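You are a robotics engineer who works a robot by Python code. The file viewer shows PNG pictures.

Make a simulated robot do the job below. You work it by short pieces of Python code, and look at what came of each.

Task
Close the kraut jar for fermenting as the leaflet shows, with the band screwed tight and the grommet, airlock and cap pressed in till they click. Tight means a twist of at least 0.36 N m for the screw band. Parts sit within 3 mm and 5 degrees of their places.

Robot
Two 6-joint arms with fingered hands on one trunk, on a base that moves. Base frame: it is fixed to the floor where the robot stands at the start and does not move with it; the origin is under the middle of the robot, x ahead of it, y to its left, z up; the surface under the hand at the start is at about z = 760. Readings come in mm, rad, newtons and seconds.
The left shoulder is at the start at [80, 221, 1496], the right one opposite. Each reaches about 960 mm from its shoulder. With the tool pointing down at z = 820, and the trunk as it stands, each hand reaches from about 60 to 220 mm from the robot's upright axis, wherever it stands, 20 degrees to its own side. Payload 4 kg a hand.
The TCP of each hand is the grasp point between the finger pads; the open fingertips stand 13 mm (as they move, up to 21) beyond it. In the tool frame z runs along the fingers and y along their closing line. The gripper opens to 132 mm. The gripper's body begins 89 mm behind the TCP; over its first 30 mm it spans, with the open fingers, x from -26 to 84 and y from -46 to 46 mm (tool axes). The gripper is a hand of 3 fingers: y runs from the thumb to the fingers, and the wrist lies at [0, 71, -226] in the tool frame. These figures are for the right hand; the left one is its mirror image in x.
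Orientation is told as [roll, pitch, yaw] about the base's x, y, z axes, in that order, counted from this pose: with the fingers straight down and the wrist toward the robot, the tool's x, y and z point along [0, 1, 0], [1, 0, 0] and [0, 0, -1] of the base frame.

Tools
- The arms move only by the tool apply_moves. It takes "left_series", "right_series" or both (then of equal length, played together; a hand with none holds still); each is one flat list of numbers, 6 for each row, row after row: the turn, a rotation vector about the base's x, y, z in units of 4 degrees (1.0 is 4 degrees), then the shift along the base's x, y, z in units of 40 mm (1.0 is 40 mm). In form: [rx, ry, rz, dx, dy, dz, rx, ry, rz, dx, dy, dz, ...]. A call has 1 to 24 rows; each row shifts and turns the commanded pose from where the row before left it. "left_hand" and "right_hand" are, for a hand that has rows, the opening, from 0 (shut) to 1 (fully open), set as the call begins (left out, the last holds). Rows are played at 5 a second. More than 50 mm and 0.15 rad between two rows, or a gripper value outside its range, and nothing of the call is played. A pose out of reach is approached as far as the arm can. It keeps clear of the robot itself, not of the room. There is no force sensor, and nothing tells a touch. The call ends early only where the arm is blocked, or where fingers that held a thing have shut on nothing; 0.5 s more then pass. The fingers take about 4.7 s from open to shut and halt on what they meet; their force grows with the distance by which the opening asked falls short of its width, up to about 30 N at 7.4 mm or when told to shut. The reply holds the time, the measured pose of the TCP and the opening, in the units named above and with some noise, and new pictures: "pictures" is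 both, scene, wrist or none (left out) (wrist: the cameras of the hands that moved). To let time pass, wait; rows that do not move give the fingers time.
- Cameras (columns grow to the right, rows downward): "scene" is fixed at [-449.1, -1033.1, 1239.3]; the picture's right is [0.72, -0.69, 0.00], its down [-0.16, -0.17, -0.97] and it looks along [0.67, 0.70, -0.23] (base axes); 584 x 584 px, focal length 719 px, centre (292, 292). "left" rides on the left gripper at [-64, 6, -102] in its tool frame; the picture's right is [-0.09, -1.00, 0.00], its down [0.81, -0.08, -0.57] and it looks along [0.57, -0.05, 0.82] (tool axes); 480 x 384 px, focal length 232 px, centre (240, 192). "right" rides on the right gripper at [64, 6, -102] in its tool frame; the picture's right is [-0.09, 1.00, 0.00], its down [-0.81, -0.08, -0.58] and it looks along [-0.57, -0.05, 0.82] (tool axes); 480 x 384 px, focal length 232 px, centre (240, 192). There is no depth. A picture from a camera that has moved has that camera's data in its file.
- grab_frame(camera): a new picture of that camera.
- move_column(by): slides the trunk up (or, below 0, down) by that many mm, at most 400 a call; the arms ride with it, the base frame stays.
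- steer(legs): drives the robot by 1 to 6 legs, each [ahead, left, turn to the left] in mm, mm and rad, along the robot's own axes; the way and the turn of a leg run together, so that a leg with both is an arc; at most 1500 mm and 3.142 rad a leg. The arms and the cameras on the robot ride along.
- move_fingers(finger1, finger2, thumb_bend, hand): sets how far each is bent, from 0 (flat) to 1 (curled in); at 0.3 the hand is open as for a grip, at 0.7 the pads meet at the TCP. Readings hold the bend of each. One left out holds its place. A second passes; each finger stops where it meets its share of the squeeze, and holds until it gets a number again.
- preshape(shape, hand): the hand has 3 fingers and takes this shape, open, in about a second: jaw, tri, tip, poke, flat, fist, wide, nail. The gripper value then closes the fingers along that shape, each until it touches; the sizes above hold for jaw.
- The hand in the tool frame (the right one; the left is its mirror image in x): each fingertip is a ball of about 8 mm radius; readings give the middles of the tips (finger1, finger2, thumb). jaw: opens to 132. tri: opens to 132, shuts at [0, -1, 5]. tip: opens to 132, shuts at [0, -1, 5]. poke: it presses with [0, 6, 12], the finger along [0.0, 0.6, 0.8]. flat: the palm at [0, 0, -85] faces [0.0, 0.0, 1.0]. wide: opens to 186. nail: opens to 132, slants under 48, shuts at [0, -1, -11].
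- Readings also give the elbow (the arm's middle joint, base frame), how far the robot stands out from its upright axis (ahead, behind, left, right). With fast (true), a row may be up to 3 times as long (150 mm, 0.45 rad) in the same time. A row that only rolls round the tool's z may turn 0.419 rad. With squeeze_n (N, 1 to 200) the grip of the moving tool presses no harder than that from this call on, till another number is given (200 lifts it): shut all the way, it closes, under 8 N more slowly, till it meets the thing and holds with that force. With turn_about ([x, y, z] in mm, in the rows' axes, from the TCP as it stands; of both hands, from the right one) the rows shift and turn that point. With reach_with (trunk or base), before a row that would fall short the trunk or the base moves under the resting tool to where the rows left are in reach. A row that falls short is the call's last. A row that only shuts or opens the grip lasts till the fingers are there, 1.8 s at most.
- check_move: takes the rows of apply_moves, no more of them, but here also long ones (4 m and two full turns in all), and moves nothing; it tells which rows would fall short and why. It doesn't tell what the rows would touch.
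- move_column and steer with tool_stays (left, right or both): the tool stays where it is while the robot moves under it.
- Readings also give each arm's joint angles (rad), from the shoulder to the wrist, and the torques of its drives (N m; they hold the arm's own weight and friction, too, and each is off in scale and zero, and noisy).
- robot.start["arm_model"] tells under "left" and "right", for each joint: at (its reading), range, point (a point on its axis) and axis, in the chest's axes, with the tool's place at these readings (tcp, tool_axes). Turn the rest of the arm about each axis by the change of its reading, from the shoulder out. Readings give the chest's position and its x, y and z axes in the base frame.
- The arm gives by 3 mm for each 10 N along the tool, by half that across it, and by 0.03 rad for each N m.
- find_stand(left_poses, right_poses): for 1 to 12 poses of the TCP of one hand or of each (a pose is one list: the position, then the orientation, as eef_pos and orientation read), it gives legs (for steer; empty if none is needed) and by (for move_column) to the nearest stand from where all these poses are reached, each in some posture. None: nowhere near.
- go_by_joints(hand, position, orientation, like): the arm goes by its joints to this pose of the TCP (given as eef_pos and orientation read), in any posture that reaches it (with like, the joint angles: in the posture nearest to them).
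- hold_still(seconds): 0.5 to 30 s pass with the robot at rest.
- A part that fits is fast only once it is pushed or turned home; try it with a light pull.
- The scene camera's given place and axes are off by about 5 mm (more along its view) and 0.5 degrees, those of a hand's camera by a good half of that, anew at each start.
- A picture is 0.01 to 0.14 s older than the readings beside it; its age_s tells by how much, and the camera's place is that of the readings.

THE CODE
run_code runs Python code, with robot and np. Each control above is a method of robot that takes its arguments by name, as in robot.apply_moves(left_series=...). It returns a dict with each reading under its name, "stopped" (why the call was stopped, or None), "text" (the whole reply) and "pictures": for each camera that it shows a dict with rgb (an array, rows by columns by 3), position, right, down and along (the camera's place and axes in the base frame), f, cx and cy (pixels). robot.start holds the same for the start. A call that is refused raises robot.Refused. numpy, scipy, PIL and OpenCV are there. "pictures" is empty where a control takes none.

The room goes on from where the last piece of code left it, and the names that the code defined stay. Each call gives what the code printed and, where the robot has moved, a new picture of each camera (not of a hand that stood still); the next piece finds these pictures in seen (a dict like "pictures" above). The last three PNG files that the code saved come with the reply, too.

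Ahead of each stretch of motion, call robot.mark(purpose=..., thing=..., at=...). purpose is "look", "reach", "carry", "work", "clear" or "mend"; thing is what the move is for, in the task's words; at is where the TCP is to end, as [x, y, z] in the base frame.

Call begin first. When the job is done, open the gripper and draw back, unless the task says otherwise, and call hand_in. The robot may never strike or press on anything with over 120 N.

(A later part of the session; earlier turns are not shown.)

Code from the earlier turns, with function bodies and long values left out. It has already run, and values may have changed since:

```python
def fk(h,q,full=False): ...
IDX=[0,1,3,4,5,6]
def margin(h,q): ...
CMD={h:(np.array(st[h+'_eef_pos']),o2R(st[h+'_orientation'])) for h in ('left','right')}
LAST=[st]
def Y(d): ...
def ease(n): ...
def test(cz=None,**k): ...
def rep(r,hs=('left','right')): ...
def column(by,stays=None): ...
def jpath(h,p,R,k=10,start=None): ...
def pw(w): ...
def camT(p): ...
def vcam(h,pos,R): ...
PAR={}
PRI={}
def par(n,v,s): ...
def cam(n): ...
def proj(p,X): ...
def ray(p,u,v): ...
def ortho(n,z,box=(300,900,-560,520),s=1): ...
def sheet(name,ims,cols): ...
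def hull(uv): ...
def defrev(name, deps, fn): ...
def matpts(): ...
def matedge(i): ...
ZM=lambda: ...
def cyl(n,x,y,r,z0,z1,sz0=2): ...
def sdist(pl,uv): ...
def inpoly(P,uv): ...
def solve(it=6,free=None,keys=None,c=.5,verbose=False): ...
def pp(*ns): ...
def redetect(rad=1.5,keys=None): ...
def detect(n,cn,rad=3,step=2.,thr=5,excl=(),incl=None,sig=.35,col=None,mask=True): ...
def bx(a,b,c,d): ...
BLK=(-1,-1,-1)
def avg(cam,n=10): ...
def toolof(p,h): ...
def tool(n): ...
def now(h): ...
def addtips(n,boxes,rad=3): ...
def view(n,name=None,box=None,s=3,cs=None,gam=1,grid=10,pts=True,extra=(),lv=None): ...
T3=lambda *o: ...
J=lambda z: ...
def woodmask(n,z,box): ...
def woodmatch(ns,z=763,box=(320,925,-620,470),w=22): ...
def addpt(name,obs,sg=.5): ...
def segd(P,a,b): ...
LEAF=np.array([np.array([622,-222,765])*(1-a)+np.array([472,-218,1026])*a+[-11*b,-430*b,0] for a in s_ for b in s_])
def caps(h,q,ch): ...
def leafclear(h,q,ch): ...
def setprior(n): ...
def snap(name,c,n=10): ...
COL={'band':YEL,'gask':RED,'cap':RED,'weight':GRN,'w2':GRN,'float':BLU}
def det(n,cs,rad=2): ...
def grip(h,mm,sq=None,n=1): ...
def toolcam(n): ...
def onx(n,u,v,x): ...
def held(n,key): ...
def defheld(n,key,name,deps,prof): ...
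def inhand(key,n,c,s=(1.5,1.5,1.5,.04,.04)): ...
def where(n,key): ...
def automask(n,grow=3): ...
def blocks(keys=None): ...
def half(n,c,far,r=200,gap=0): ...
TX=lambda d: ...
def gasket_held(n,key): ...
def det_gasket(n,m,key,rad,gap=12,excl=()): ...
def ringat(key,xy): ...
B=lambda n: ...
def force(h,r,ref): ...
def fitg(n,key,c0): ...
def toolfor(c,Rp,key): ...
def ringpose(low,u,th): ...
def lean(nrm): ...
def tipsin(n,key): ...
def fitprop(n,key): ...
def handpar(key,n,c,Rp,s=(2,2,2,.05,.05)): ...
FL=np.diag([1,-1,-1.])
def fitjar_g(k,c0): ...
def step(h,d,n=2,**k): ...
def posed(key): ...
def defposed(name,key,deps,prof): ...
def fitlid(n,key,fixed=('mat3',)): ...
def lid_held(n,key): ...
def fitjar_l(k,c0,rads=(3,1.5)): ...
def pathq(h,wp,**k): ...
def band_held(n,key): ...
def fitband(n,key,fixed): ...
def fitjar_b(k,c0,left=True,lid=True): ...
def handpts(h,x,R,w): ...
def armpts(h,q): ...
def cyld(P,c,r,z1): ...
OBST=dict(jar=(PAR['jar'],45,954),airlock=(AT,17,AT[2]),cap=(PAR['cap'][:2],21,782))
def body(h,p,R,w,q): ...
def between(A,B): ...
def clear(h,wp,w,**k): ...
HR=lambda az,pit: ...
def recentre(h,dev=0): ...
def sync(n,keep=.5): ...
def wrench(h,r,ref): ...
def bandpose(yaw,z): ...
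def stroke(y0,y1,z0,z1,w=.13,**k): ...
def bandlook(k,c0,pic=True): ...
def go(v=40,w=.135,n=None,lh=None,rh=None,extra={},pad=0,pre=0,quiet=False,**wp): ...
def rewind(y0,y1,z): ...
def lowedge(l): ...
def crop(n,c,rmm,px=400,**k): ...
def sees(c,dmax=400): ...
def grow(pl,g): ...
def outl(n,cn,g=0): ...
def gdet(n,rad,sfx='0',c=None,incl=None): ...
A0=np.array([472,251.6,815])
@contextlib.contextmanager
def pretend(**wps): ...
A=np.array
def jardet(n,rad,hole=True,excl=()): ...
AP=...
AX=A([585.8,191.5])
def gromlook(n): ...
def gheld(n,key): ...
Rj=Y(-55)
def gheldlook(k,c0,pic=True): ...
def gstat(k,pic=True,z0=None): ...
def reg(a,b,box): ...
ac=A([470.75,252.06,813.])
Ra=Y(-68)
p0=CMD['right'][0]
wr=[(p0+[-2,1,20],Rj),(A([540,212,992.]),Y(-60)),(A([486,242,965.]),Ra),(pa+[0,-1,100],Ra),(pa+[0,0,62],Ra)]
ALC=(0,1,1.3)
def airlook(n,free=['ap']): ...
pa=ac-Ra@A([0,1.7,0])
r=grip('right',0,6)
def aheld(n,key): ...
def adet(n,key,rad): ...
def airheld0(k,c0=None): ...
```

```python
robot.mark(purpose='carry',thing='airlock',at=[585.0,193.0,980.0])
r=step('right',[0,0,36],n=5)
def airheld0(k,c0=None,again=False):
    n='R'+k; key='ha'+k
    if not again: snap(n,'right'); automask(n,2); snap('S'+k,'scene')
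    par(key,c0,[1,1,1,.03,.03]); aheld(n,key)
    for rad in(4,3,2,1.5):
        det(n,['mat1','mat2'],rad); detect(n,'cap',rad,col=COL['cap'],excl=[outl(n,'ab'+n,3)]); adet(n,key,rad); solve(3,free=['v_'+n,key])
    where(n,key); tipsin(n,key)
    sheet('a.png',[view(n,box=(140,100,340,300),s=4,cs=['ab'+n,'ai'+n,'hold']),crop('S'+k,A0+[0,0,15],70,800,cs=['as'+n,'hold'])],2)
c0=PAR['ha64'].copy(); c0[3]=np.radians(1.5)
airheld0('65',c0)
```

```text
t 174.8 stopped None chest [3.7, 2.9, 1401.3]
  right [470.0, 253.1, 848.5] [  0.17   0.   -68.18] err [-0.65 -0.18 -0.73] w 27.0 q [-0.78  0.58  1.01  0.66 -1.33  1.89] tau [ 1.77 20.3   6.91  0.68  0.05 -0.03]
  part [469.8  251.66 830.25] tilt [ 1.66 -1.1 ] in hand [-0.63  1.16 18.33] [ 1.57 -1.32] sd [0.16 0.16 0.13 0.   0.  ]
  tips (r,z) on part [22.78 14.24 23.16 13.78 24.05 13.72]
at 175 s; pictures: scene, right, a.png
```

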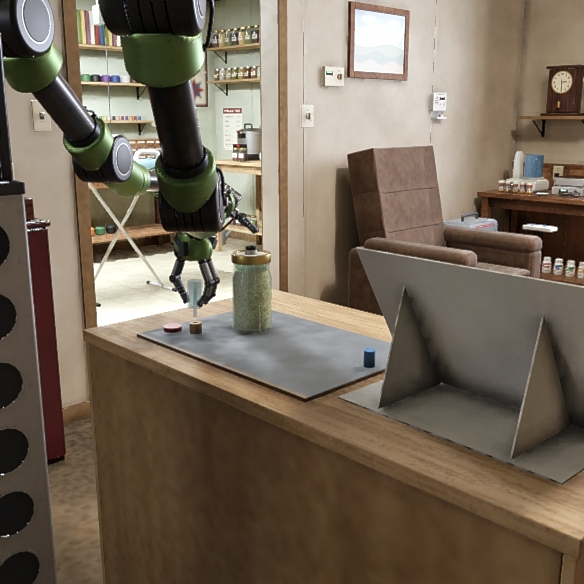

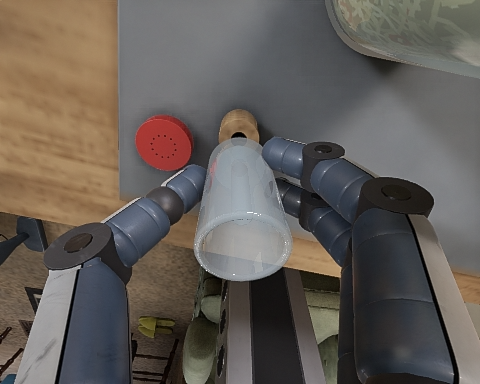

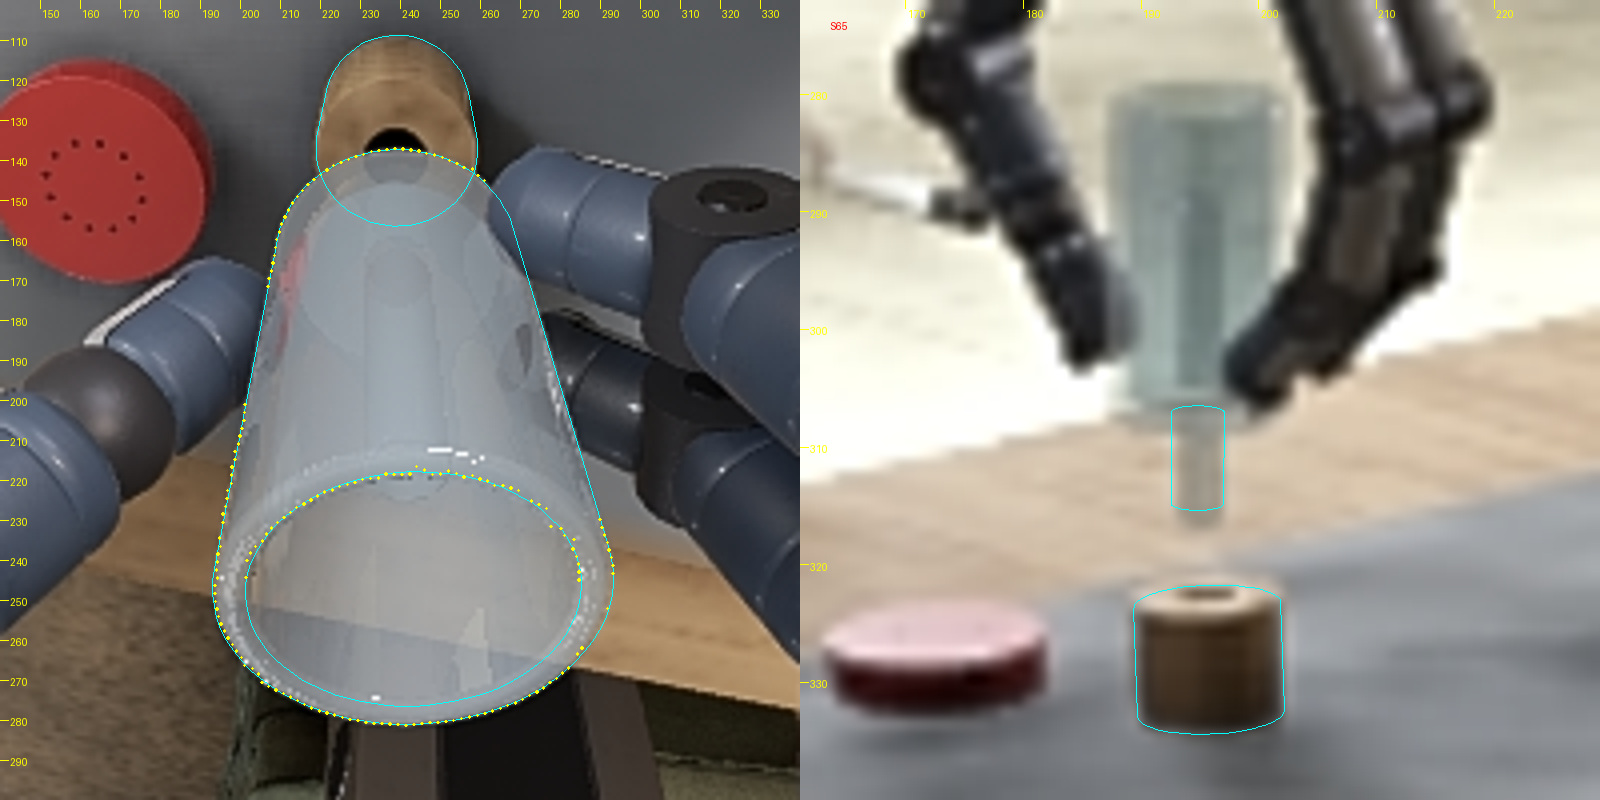

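```python
PAR['al'][3:]=[4.5,22]; PRI['al'][0][3:]=[4.5,22]; OBST['airlock']=(A([470.8,252.1]),14,793)
GT=np.r_[PAR['bo'][:2]+[-.15,-.1],960.3]
pj,Rja=toolfor(GT+[0,0,22+7],Y(-58)@FL,'ha65'); p0=CMD['right'][0]
wr=[(p0+[0,-2,60],Ra),(A([484,243,975.]),Y(-66)),(A([530,218,1018.]),Rja),(pj+[-10,4,14],Rja),(pj,Rja)]
test(right=wr,v=30); clear('right',wr,28,v=30)
r=go(right=wr,v=30,extra=dict(squeeze_n=14)); refA=r
def airlook2(k,c0,again=False,pic=True):
    n,l,key='R'+k,'L'+k,'ha'+k
    if not again: snap(n,'right');snap(l,'left');snap('S'+k,'scene'); automask(n,2); automask(l)
    par(key,c0,[1,1,1,.03,.03]); aheld(n,key)
    for rad in(4,3,2,1.5):
        jardet(n,min(rad,3),hole=False,excl=[outl(n,'ab'+n,3)]); detect(n,'mat1',3,step=5,thr=3,excl=[outl(n,'ab'+n,3)]); detect(n,'mat2',3,step=5,thr=3,excl=[outl(n,'ab'+n,3)]); jardet(l,min(rad,3)); adet(n,key,rad); solve(3,free=['v_'+n,'v_'+l,key])
    c,Rp=where(n,key); print('  stem tip from grommet top',c-22*Rp[:,2]-GT,'body bottom',c-GT); tipsin(n,key); pp('v_'+n,'v_'+l)
    if pic:
        m=(c+GT)/2+[0,0,10]
        sheet('a.png',[view(n,box=(140,80,350,290),s=700/210,cs=['ab'+n,'ai'+n,'as'+n,'gt60','gh60','bd']),crop(l,m+[0,0,15],55,700,cs=['ab'+n,'as'+n,'gf60','bob']),crop('S'+k,m+[0,0,15],70,700,cs=['ab'+n,'as'+n]),crop(l,m-[0,0,10],25,700,cs=[])],2)
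    return c,Rp
airlook2('66',PAR['ha65']); sync('R66')
```

```text
right 10 rows; margins 0.63 0.57 0.50 0.42 0.35 0.27 0.21 0.21 0.22 0.24 end q [-0.58  0.84  1.02  0.69 -1.76  1.76] elbow [ 332.23  -51.06 1179.71]
every row is in reach
right fingertips at the last pose, as now bent (base frame): [[606.0, 181.0, 1004.0], [586.0, 167.0, 1003.0], [573.0, 211.0, 1003.0]]
   jar [30, 30, 34, 37, 42, 48, 59, 61, 60, 47]
   airlock [56, 81, 112, 144, 171, 196, 213, 224, 230, 222]
   cap [68, 93, 124, 156, 185, 213, 235, 249, 258, 251]
   boss [59, 61, 61, 63, 61, 56, 50, 48, 47, 35]
   mat [78, 103, 135, 167, 194, 219, 234, 237, 236, 223]
   other [35, 37, 51, 61, 61, 73, 96, 101, 107, 105]
   leaf [180, 180, 179, 178, 176, 173, 170, 167, 167, 166]
t 177.2 stopped None chest [4.9, 2.3, 1400.9]
  right [585.9, 192.5, 1009.4] [  1.49  -1.43 -58.27] err [ 0.96 -0.52  1.8 ] w 26.7 q [-0.59  0.82  1.06  0.69 -1.77  1.77] tau [ 1.93 23.68  6.47  0.66  0.17 -0.18]
  part [585.98 191.17 991.56] tilt [-0.58 -0.81] in hand [-0.56  1.16 18.16] [ 1.84 -0.58] sd [0.17 0.17 0.12 0.   0.  ]
  stem tip from grommet top [ 0.56 -0.02  9.26] body bottom [ 0.33 -0.33 31.26]
  tips (r,z) on part [22.07 13.98 22.87 13.83 22.91 13.49]
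v_R66 [-1.34 -0.03  0.56 -1.45 -1.86 -0.95] +- [0.16 0.15 0.25 0.69 0.81 0.83]
v_L66 [ 0.4   0.11 -1.43  0.99 -0.65  0.18] +- [0.33 0.48 0.27 1.04 1.16 1.06]
  right true [ 585.2  192.6 1009.7] [  1.5   -1.45 -58.17] minus cmd [ 0.26 -0.42  2.1 ] dev [ 0.36 -0.49  1.92] [ 0.2  -0.09 -0.15]
at 177 s; pictures: scene, right, a.png
```

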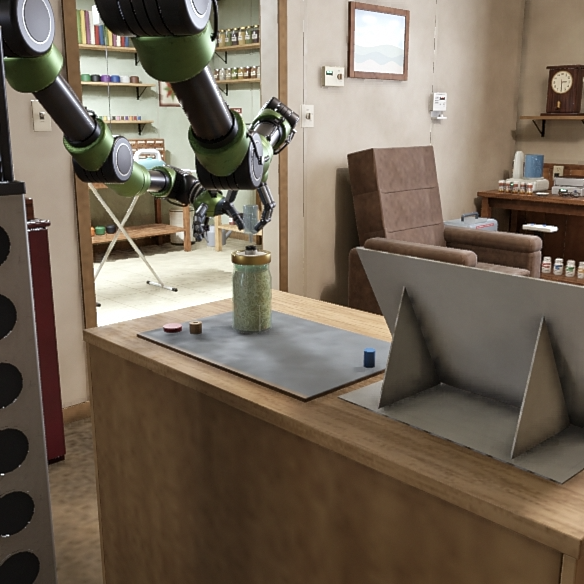

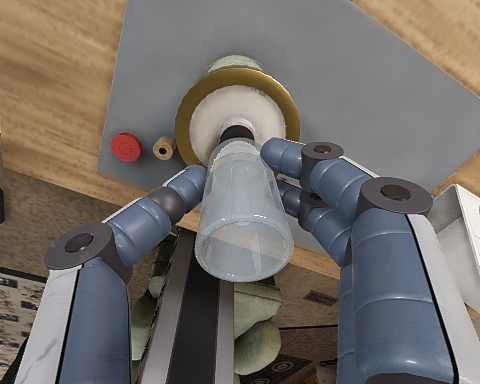

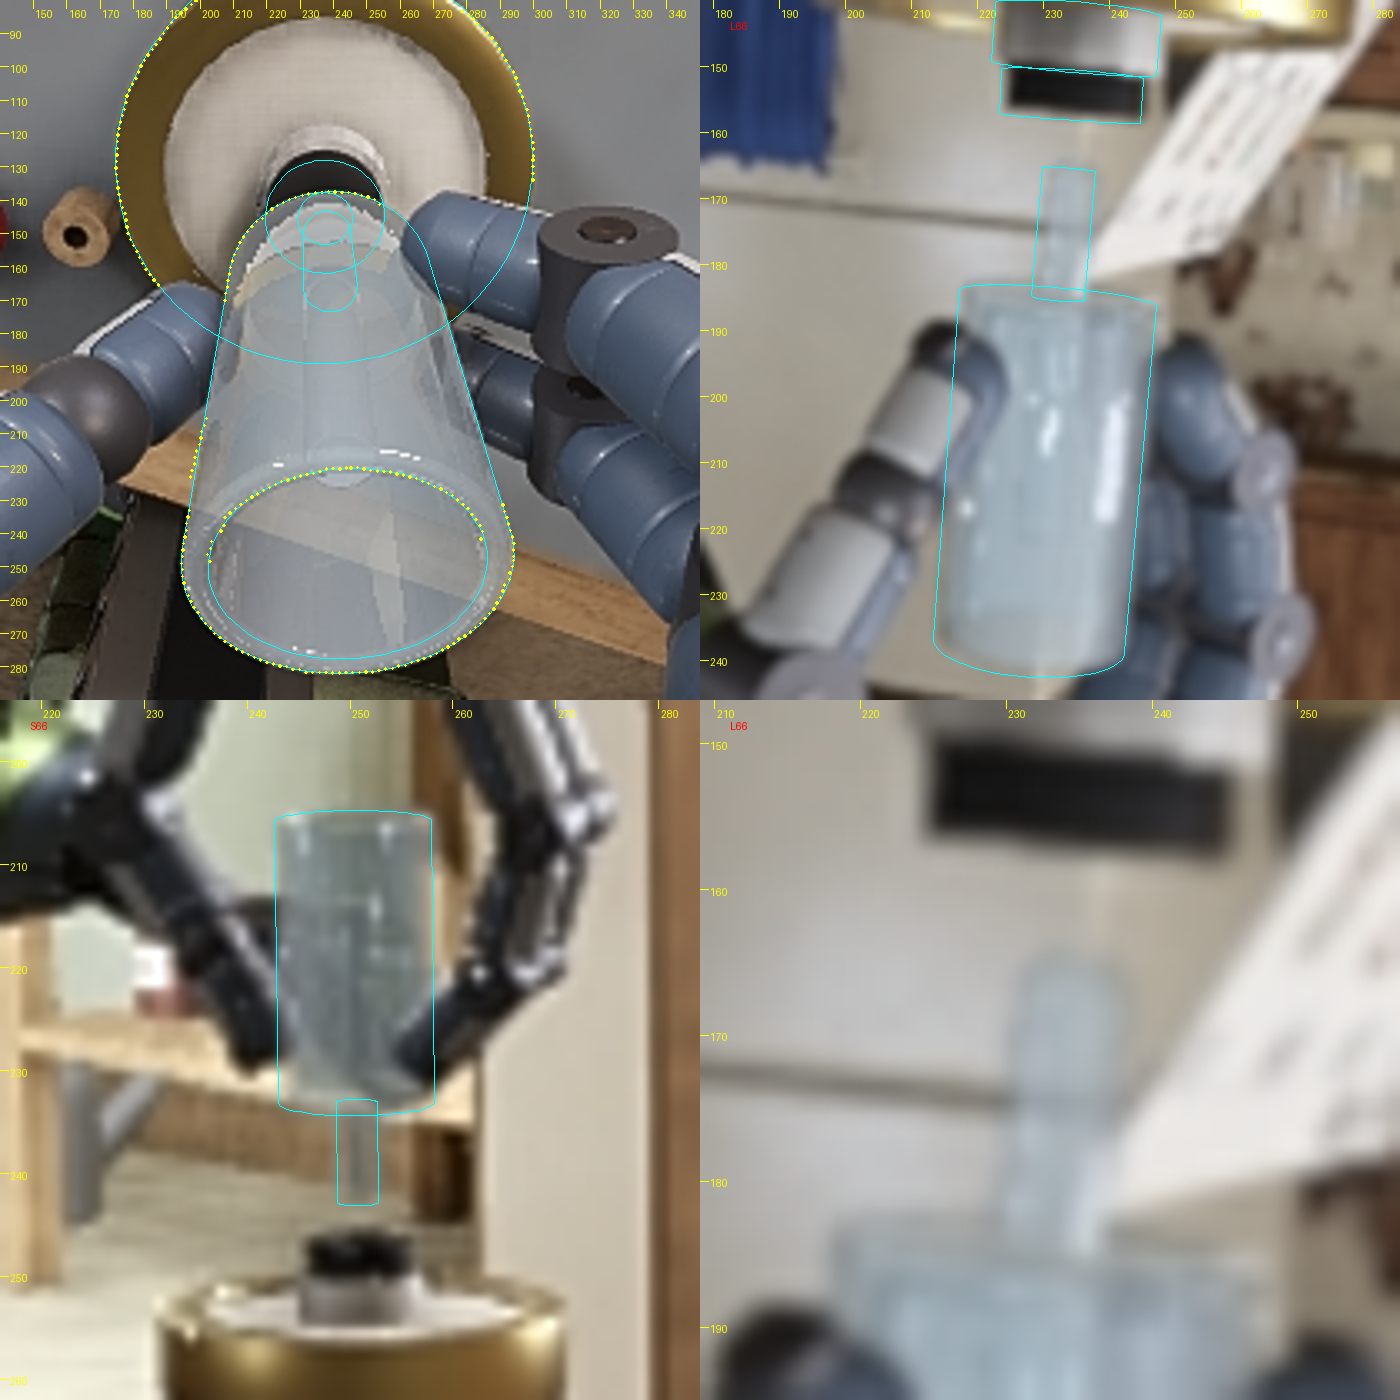

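```python
p1,Rja=toolfor(GT+[0,0,22+2],Y(-58)@FL,'ha66'); p2=p1-[0,0,10]
r=go(right=[(p1,Rja),(p2,Rja)],n=6)
airlook2('67',PAR['ha66']); sync('R67'); force('right',r,refA); refA2=r
```

```text
t 178.8 stopped None chest [4.9, 2.3, 1400.9]
  right [585.5, 192.9, 991.3] [  0.46  -1.66 -58.04] err [ 0.46 -0.28 -1.12] w 26.7 q [-0.59  0.82  0.99  0.68 -1.74  1.74] tau [ 2.47 23.57  6.36  0.7   0.15 -0.17]
  part [585.61 191.23 973.52] tilt [ 0.32 -0.06] in hand [-0.65  1.09 18.21] [ 1.95 -0.62] sd [0.18 0.18 0.12 0.   0.  ]
  stem tip from grommet top [-0.16 -0.25 -8.78] body bottom [-0.04 -0.27 13.22]
  tips (r,z) on part [22.15 14.07 22.87 13.91 22.87 13.5 ]
v_R67 [-1.64 -1.14 -0.36 -0.34 -0.39 -0.23] +- [0.14 0.13 0.22 0.68 0.81 0.88]
v_L67 [ 0.31  0.03 -1.32  0.87 -0.7   0.16] +- [0.33 0.48 0.27 1.04 1.16 1.06]
  right true [585.19 192.9  991.69] [  0.37  -1.73 -58.04] minus cmd [ 0.15 -0.28 -0.73] dev [ 0.31 -0.5   0.22] [-0.02  0.23 -0.04]
  force on hand about [ 0.18 -0.06  0.14] dtau [ 0.54 -0.11 -0.11  0.04 -0.02  0.01]
at 179 s; pictures: scene, right, a.png
```

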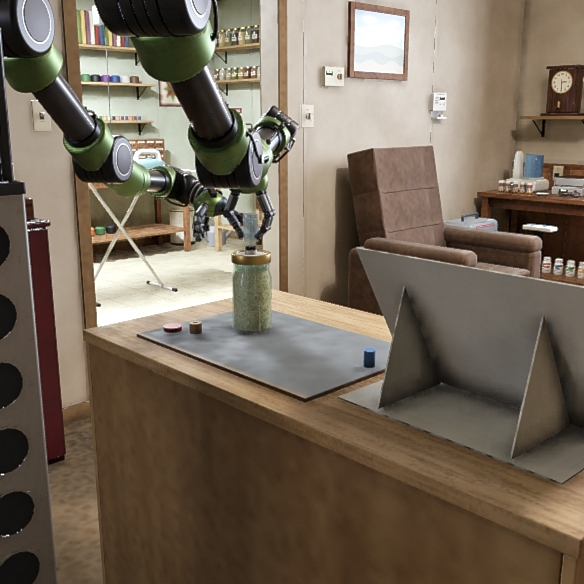

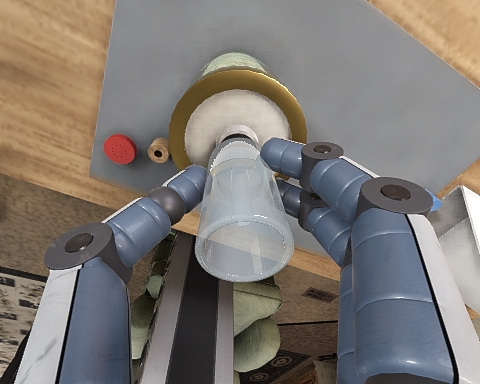

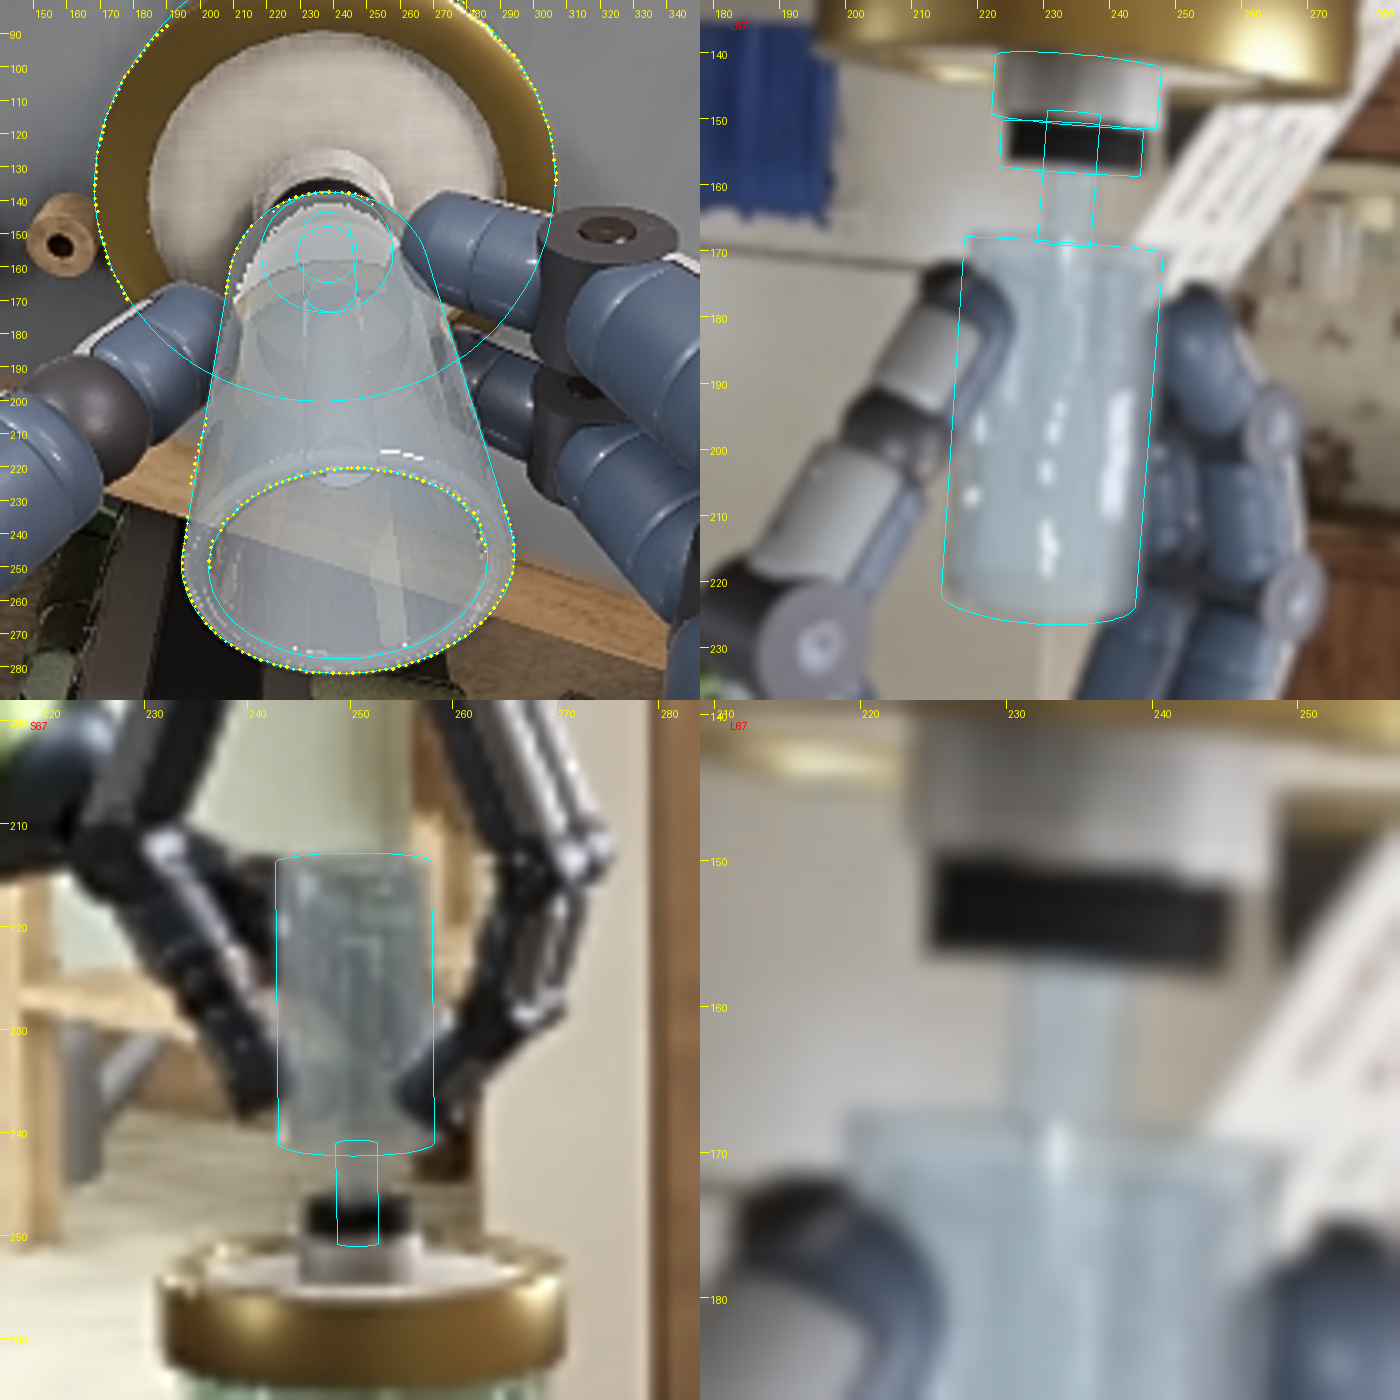

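```python
pseat=p2-[0,0,13.2]
robot.mark(purpose='work',thing='airlock',at=pseat.tolist())
r=go(right=[(pseat,Rja),(pseat+[.3,-.8,-7],Rja)],n=6)
force('right',r,refA2); airlook2('68',PAR['ha67'])
print('scene band',reg('S67','S68',(228,256,275,268)),'base',reg('S67','S68',(229,310,276,336)))
```

```text
t 180.3 stopped None chest [2.8, 1.8, 1401.4]
  right [585.4, 193.4, 978.3] [  0.74  -1.6  -58.04] err [0.06 1.02 6.08] w 26.8 q [-0.59  0.82  0.96  0.68 -1.71  1.72] tau [ 3.63 16.84  3.17  0.01 -0.07 -0.15]
  force on hand about [-0.08  0.69  9.19] dtau [ 1.16 -6.73 -3.19 -0.69 -0.22  0.02]
  part [586.08 191.77 962.06] tilt [0.05 0.18] in hand [-0.1   1.22 16.74] [ 1.58 -0.81] sd [0.26 0.2  0.14 0.   0.  ]
  stem tip from grommet top [  0.41   0.2  -20.24] body bottom [0.43 0.27 1.76]
  tips (r,z) on part [21.83 12.52 23.17 12.26 22.86 12.17]
v_R68 [-1.36 -1.3   0.32 -1.06 -1.93  2.1 ] +- [0.13 0.12 0.21 0.67 0.79 0.87]
v_L68 [ 0.56  0.33  0.28 -0.09 -0.05  1.02] +- [0.36 0.47 0.27 1.04 1.16 1.07]
scene band [-0.01 -0.04] base [0.   0.01]
at 180 s; pictures: scene, right, a.png
```

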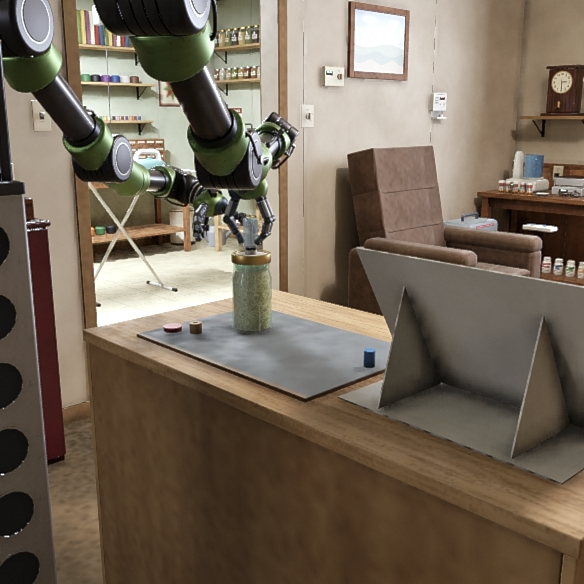

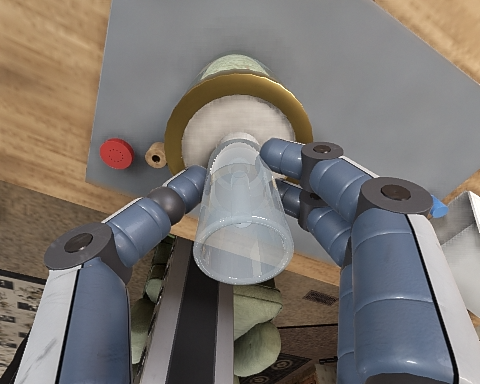

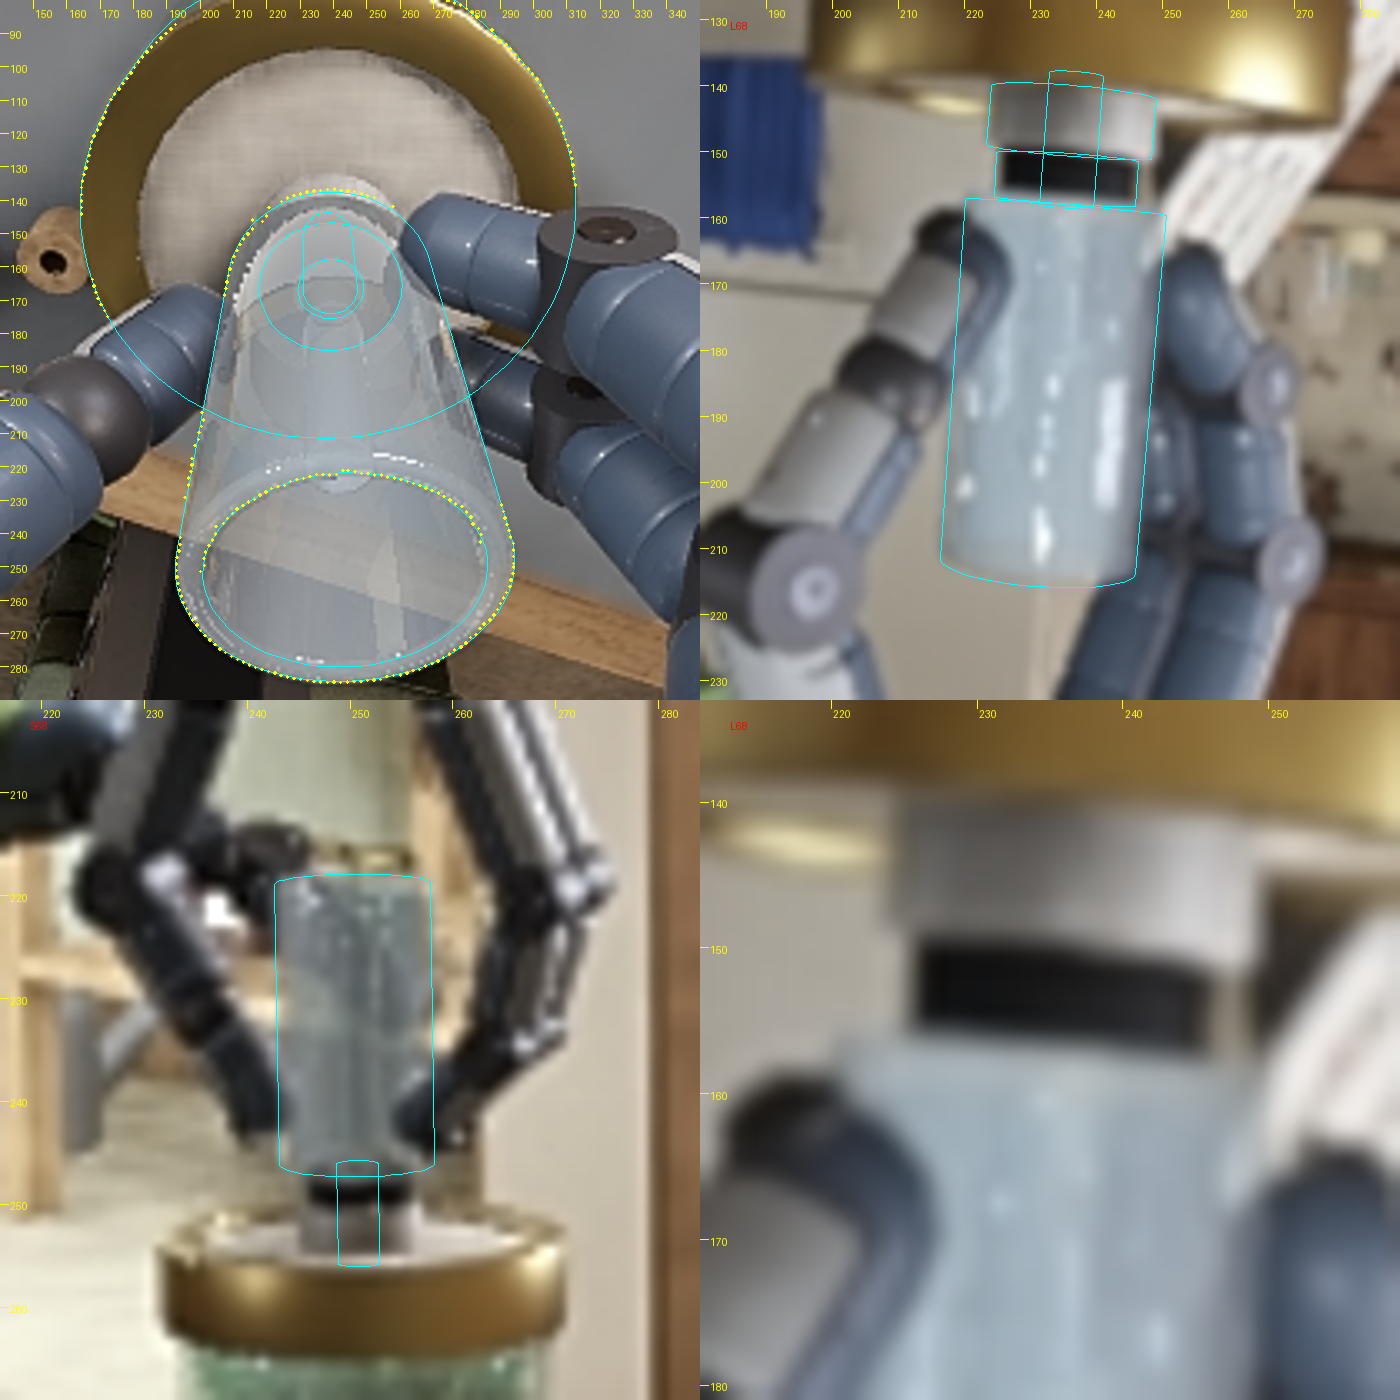

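```python
r=go(right=[(pseat+[.5,-1.1,-14],Rja)],n=3,extra=dict(squeeze_n=20))
force('right',r,refA2); airlook2('69',PAR['ha68'],pic=False)
print('scene band',reg('S67','S69',(228,256,275,268)),'base',reg('S67','S69',(229,310,276,336)))
zt=tool('R69')[0][2]; print(zt,pseat)
r=go(right=[(np.r_[pseat[:2],zt+3.0],Rja)],n=4,extra=dict(squeeze_n=10))
force('right',r,refA2); airlook2('70',PAR['ha69'],pic=False)
for l in('L68','L69','L70'): print(l,'band',reg('L67',l,(190,112,284,140)),'body bottom',reg('L68',l,(226,152,246,160)),'top',reg('L68',l,(222,208,242,220)))
sheet('a.png',[view(l,box=(205,132,265,222),s=9,cs=[]) for l in('L68','L69','L70')],3)
```

```text
t 181.5 stopped None chest [1.6, 1.6, 1402.5]
  right [586.4, 193.0, 977.4] [  0.92  -1.66 -58.21] err [ 0.86  0.92 12.18] w 28.1 q [-0.59  0.82  0.95  0.68 -1.7   1.71] tau [ 2.98 10.72 -0.77 -0.52  0.29 -0.43]
  force on hand about [-1.51 -1.65 21.37] dtau [  0.51 -12.85  -7.13  -1.22   0.14  -0.26]
  part [586.49 191.9  962.44] tilt [-0.15  0.2 ] in hand [ 0.1   1.58 15.01] [ 1.44 -0.86] sd [0.19 0.19 0.12 0.   0.  ]
  stem tip from grommet top [  0.9    0.33 -19.86] body bottom [0.84 0.4  2.14]
  tips (r,z) on part [21.94 10.75 23.18 10.46 21.77 10.5 ]
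v_R69 [-1.08 -0.48  0.48 -0.64 -1.52 -0.33] +- [0.13 0.12 0.21 0.67 0.79 0.89]
v_L69 [ 0.15  0.26  0.21  0.46 -0.25  0.64] +- [0.39 0.47 0.27 1.04 1.16 1.09]
scene band [-0.01 -0.03] base [0. 0.]
977.384511225821 [585.04 193.18 979.22]
t 182.8 stopped None chest [4.9, 2.4, 1400.9]
  right [584.3, 194.7, 979.6] [  0.63  -1.72 -58.16] err [-0.74  1.52 -0.78] w 27.0 q [-0.59  0.81  0.98  0.68 -1.71  1.73] tau [ 2.45 24.08  7.1   0.68  0.06 -0.15]
  force on hand about [ 0.    0.75 -1.94] dtau [-0.02  0.51  0.74 -0.02 -0.09  0.02]
  part [585.09 191.69 963.98] tilt [0.88 0.39] in hand [-0.85  0.98 15.84] [ 1.91 -1.54] sd [0.18 0.15 0.18 0.   0.  ]
  stem tip from grommet top [ -0.89   0.04 -18.32] body bottom [-0.56  0.19  3.68]
  tips (r,z) on part [23.47 11.95 22.83 11.39 22.78 11.16]
v_R70 [-1.26 -0.64  0.48 -1.35 -0.46 -0.32] +- [0.13 0.12 0.21 0.67 0.79 0.86]
v_L70 [ 0.57 -0.2  -0.68  0.41 -0.48  1.32] +- [0.37 0.47 0.27 1.04 1.16 1.08]
L68 band [ 0.6  -0.51] body bottom [0. 0.] top [0. 0.]
L69 band [ 1.15 -1.02] body bottom [ 0.29 -0.38] top [ 0.2  -0.49]
L70 band [-0.01 -0.2 ] body bottom [-0.78  0.16] top [-0.49  0.05]
at 183 s; pictures: scene, a.png
```

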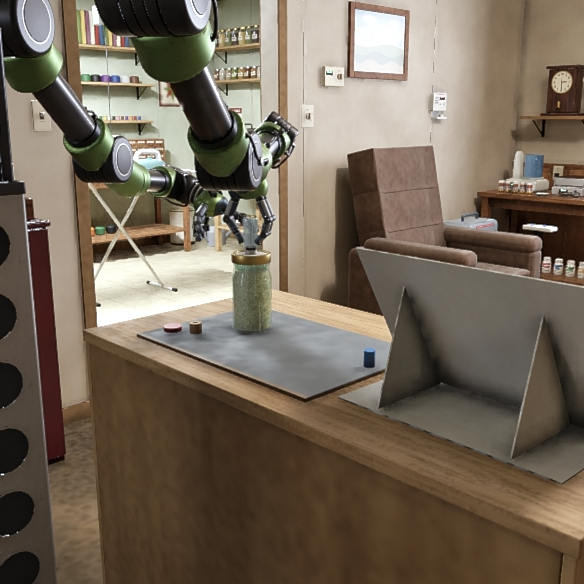

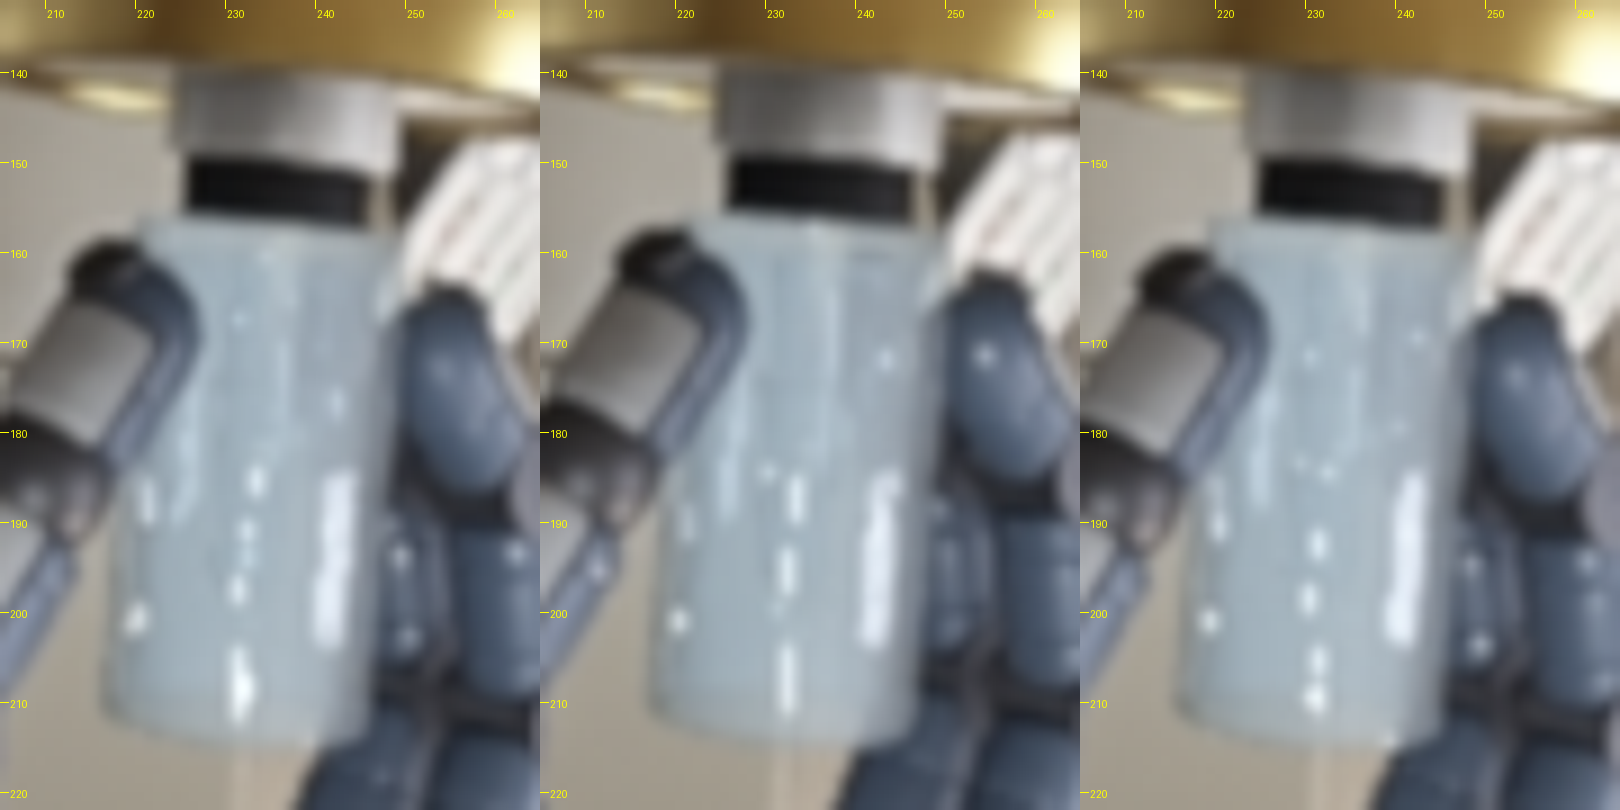

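```python
r=step('right',[0,0,1.5],n=1)
force('right',r,refA2); snap('L71','left'); snap('R71','right'); snap('S71','scene')
for l in('L70','L71'): print(l,'band',reg('L68',l,(190,112,284,140)),'body bottom',reg('L68',l,(226,152,246,160)),'top',reg('L68',l,(222,208,242,220)),'thumb',reg('L68',l,(200,158,218,185)))
sheet('a.png',[view(l,box=(205,132,265,222),s=9,cs=[]) for l in('L68','L70','L71')],3)
```

```text
t 183.2 stopped None chest [5.1, 2.4, 1401.0]
  right [584.3, 194.6, 979.9] [  0.63  -1.72 -58.16] err [-0.74  1.42 -1.98] w 26.6 q [-0.59  0.81  0.98  0.68 -1.71  1.73] tau [ 2.76 25.    7.64  0.76 -0.04  0.  ]
  force on hand about [ 0.55  1.39 -3.94] dtau [ 0.29  1.43  1.28  0.06 -0.19  0.17]
L70 band [-0.64  0.29] body bottom [-0.78  0.16] top [-0.49  0.05] thumb [-1.11  0.96]
L71 band [-0.68  0.43] body bottom [-0.69  0.26] top [-0.46 -0.03] thumb [-1.13  1.22]
at 183 s; pictures: scene, a.png
```

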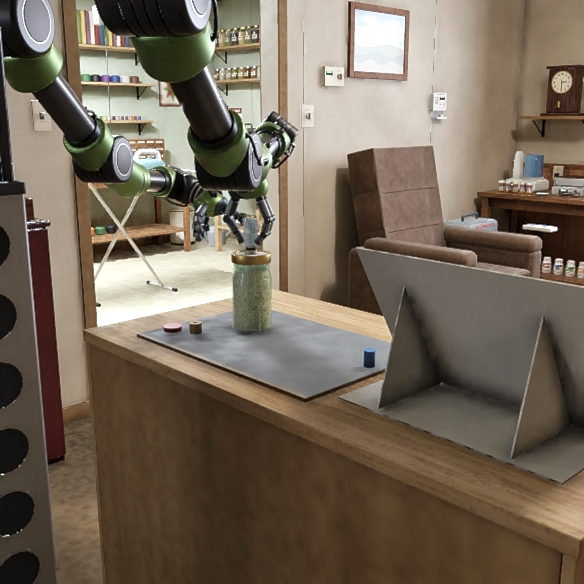

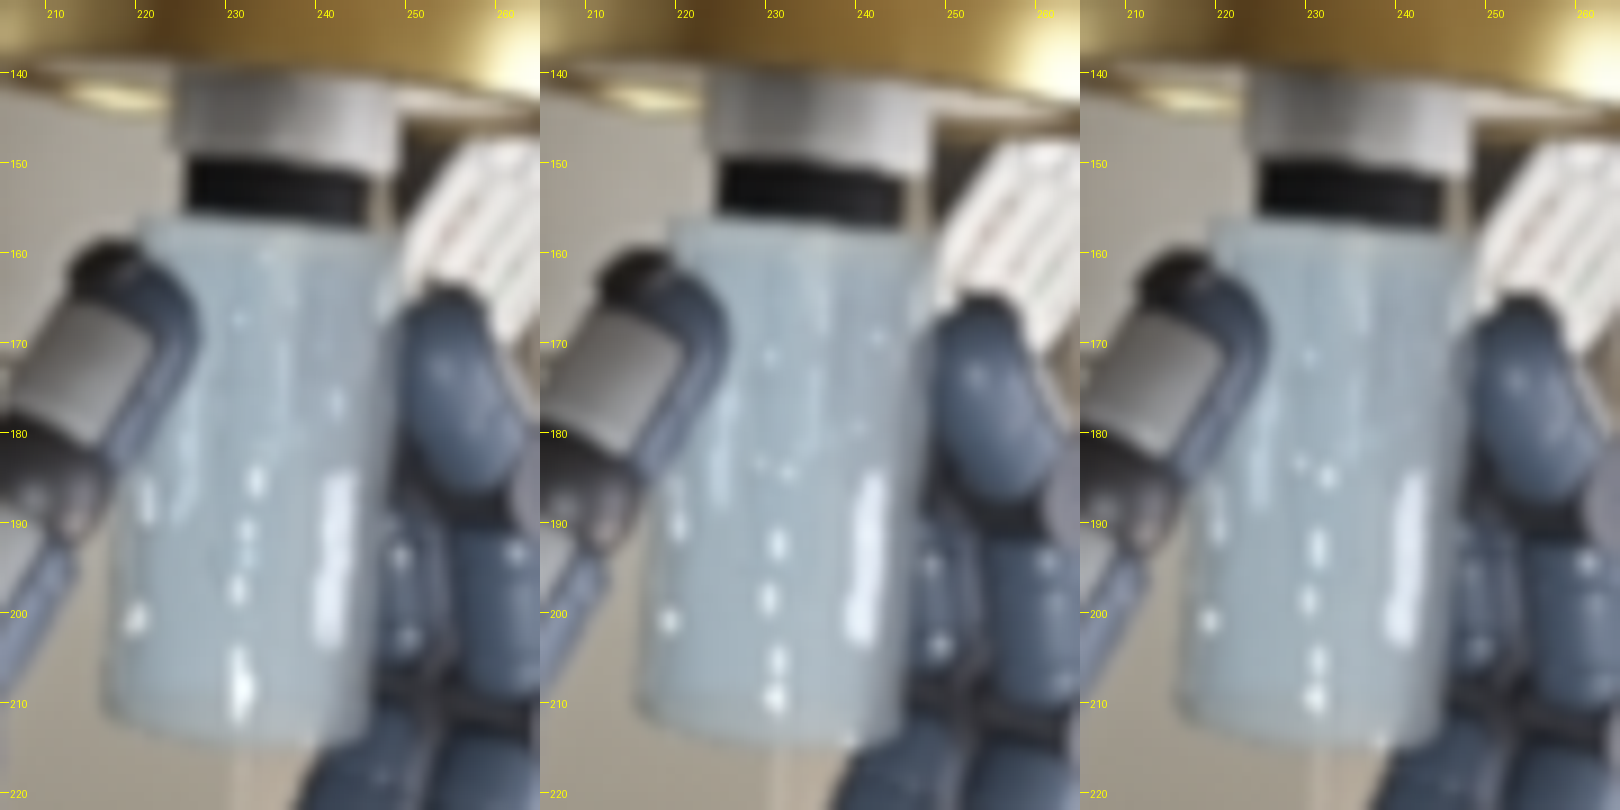

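```python
print(LEAF.min(0),LEAF.max(0),len(LEAF))
OBST['boss']=(AX,17,1022)
fc=A([577.8,-168.4,803.5]); LF=np.c_[LEAF,0*LEAF[:,0]]
p0=CMD['right'][0]
for yaw in range(30,-181,-15):
    Rf=Y(yaw); pf=fc-Rf@A([0,2.1,0])
    wr=[(p0+[0,0,65],Rja),(A([580,50,1000.]),Y((yaw-58)/2)),(pf+[0,20,80],Rf),(pf,Rf)]
    Q=pathq('right',wr); q=Q[-1]; x,R=fk('right',q)[:2]
    print(yaw,'margin %.2f'%min(margin('right',q) for q in Q),'err %.1f'%np.linalg.norm(x+LAST[0]['chest position']-pf),q[IDX],'hand-leaf %.0f arm-leaf %.0f'%(between(handpts('right',pf,Rf,36),LF),between(armpts('right',q),LF)))
sheet('a.png',[crop(n,fc-[0,0,15],110,400,cs=['float']) for d,n in sees(fc)[:16]],4); print(sees(fc))
```

```text
[ 461. -652.  765.] [ 622. -218. 1026.] 625
30 margin 0.00 err 30.3 [-0.15  0.54  0.95 -0.28 -2.01 -0.44] hand-leaf 16 arm-leaf 18
15 margin 0.00 err 39.4 [-0.12  0.56  0.92 -0.11 -2.01 -0.17] hand-leaf 21 arm-leaf 8
0 margin 0.00 err 40.4 [-0.09  0.56  0.92  0.07 -2.01  0.11] hand-leaf 25 arm-leaf -2
-15 margin 0.00 err 33.0 [-0.06  0.55  0.94  0.24 -2.01  0.38] hand-leaf 20 arm-leaf -12
-30 margin 0.00 err 18.8 [-0.03  0.52  0.98  0.4  -2.01  0.65] hand-leaf 16 arm-leaf -16
-45 margin 0.00 err 5.0 [-0.    0.48  1.05  0.53 -2.    0.9 ] hand-leaf 7 arm-leaf -17
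-60 margin 0.00 err 5.0 [ 0.02  0.43  1.12  0.62 -1.9   1.13] hand-leaf 1 arm-leaf -17
-75 margin 0.02 err 5.0 [ 0.03  0.38  1.21  0.68 -1.77  1.35] hand-leaf -6 arm-leaf -24
-90 margin 0.13 err 5.0 [ 0.04  0.32  1.29  0.7  -1.63  1.57] hand-leaf -6 arm-leaf -22
-105 margin 0.19 err 5.0 [ 0.03  0.27  1.36  0.68 -1.47  1.79] hand-leaf -8 arm-leaf -23
-120 margin 0.18 err 5.0 [ 0.02  0.22  1.43  0.62 -1.32  2.02] hand-leaf -5 arm-leaf -20
-135 margin 0.18 err 5.0 [-0.    0.18  1.48  0.51 -1.18  2.28] hand-leaf 3 arm-leaf -26
-150 margin 0.18 err 5.0 [-0.04  0.15  1.52  0.35 -1.06  2.58] hand-leaf 11 arm-leaf -25
-165 margin 0.03 err 5.0 [-0.08  0.14  1.54  0.14 -0.99  2.92] hand-leaf 19 arm-leaf -13
-180 margin 0.00 err 26.8 [-0.12  0.14  1.54 -0.09 -0.99  3.  ] hand-leaf 8 arm-leaf 4
[(159, 'R6'), (176, 'R5'), (194, 'R4'), (244, 'R3'), (322, 'R2'), (328, 'R49'), (350, 'R61a'), (352, 'R1'), (352, 'R56'), (352, 'R61'), (356, 'R55'), (356, 'R59'), (357, 'R58'), (360, 'R60'), (360, 'R69'), (361, 'R54'), (362, 'R68'), (363, 'R70'), (363, 'R71'), (364, 'R57'), (366, 'R0'), (373, 'R67'), (385, 'R66'), (389, 'R41'), (399, 'R40')]
at 183 s; pictures: a.png
```

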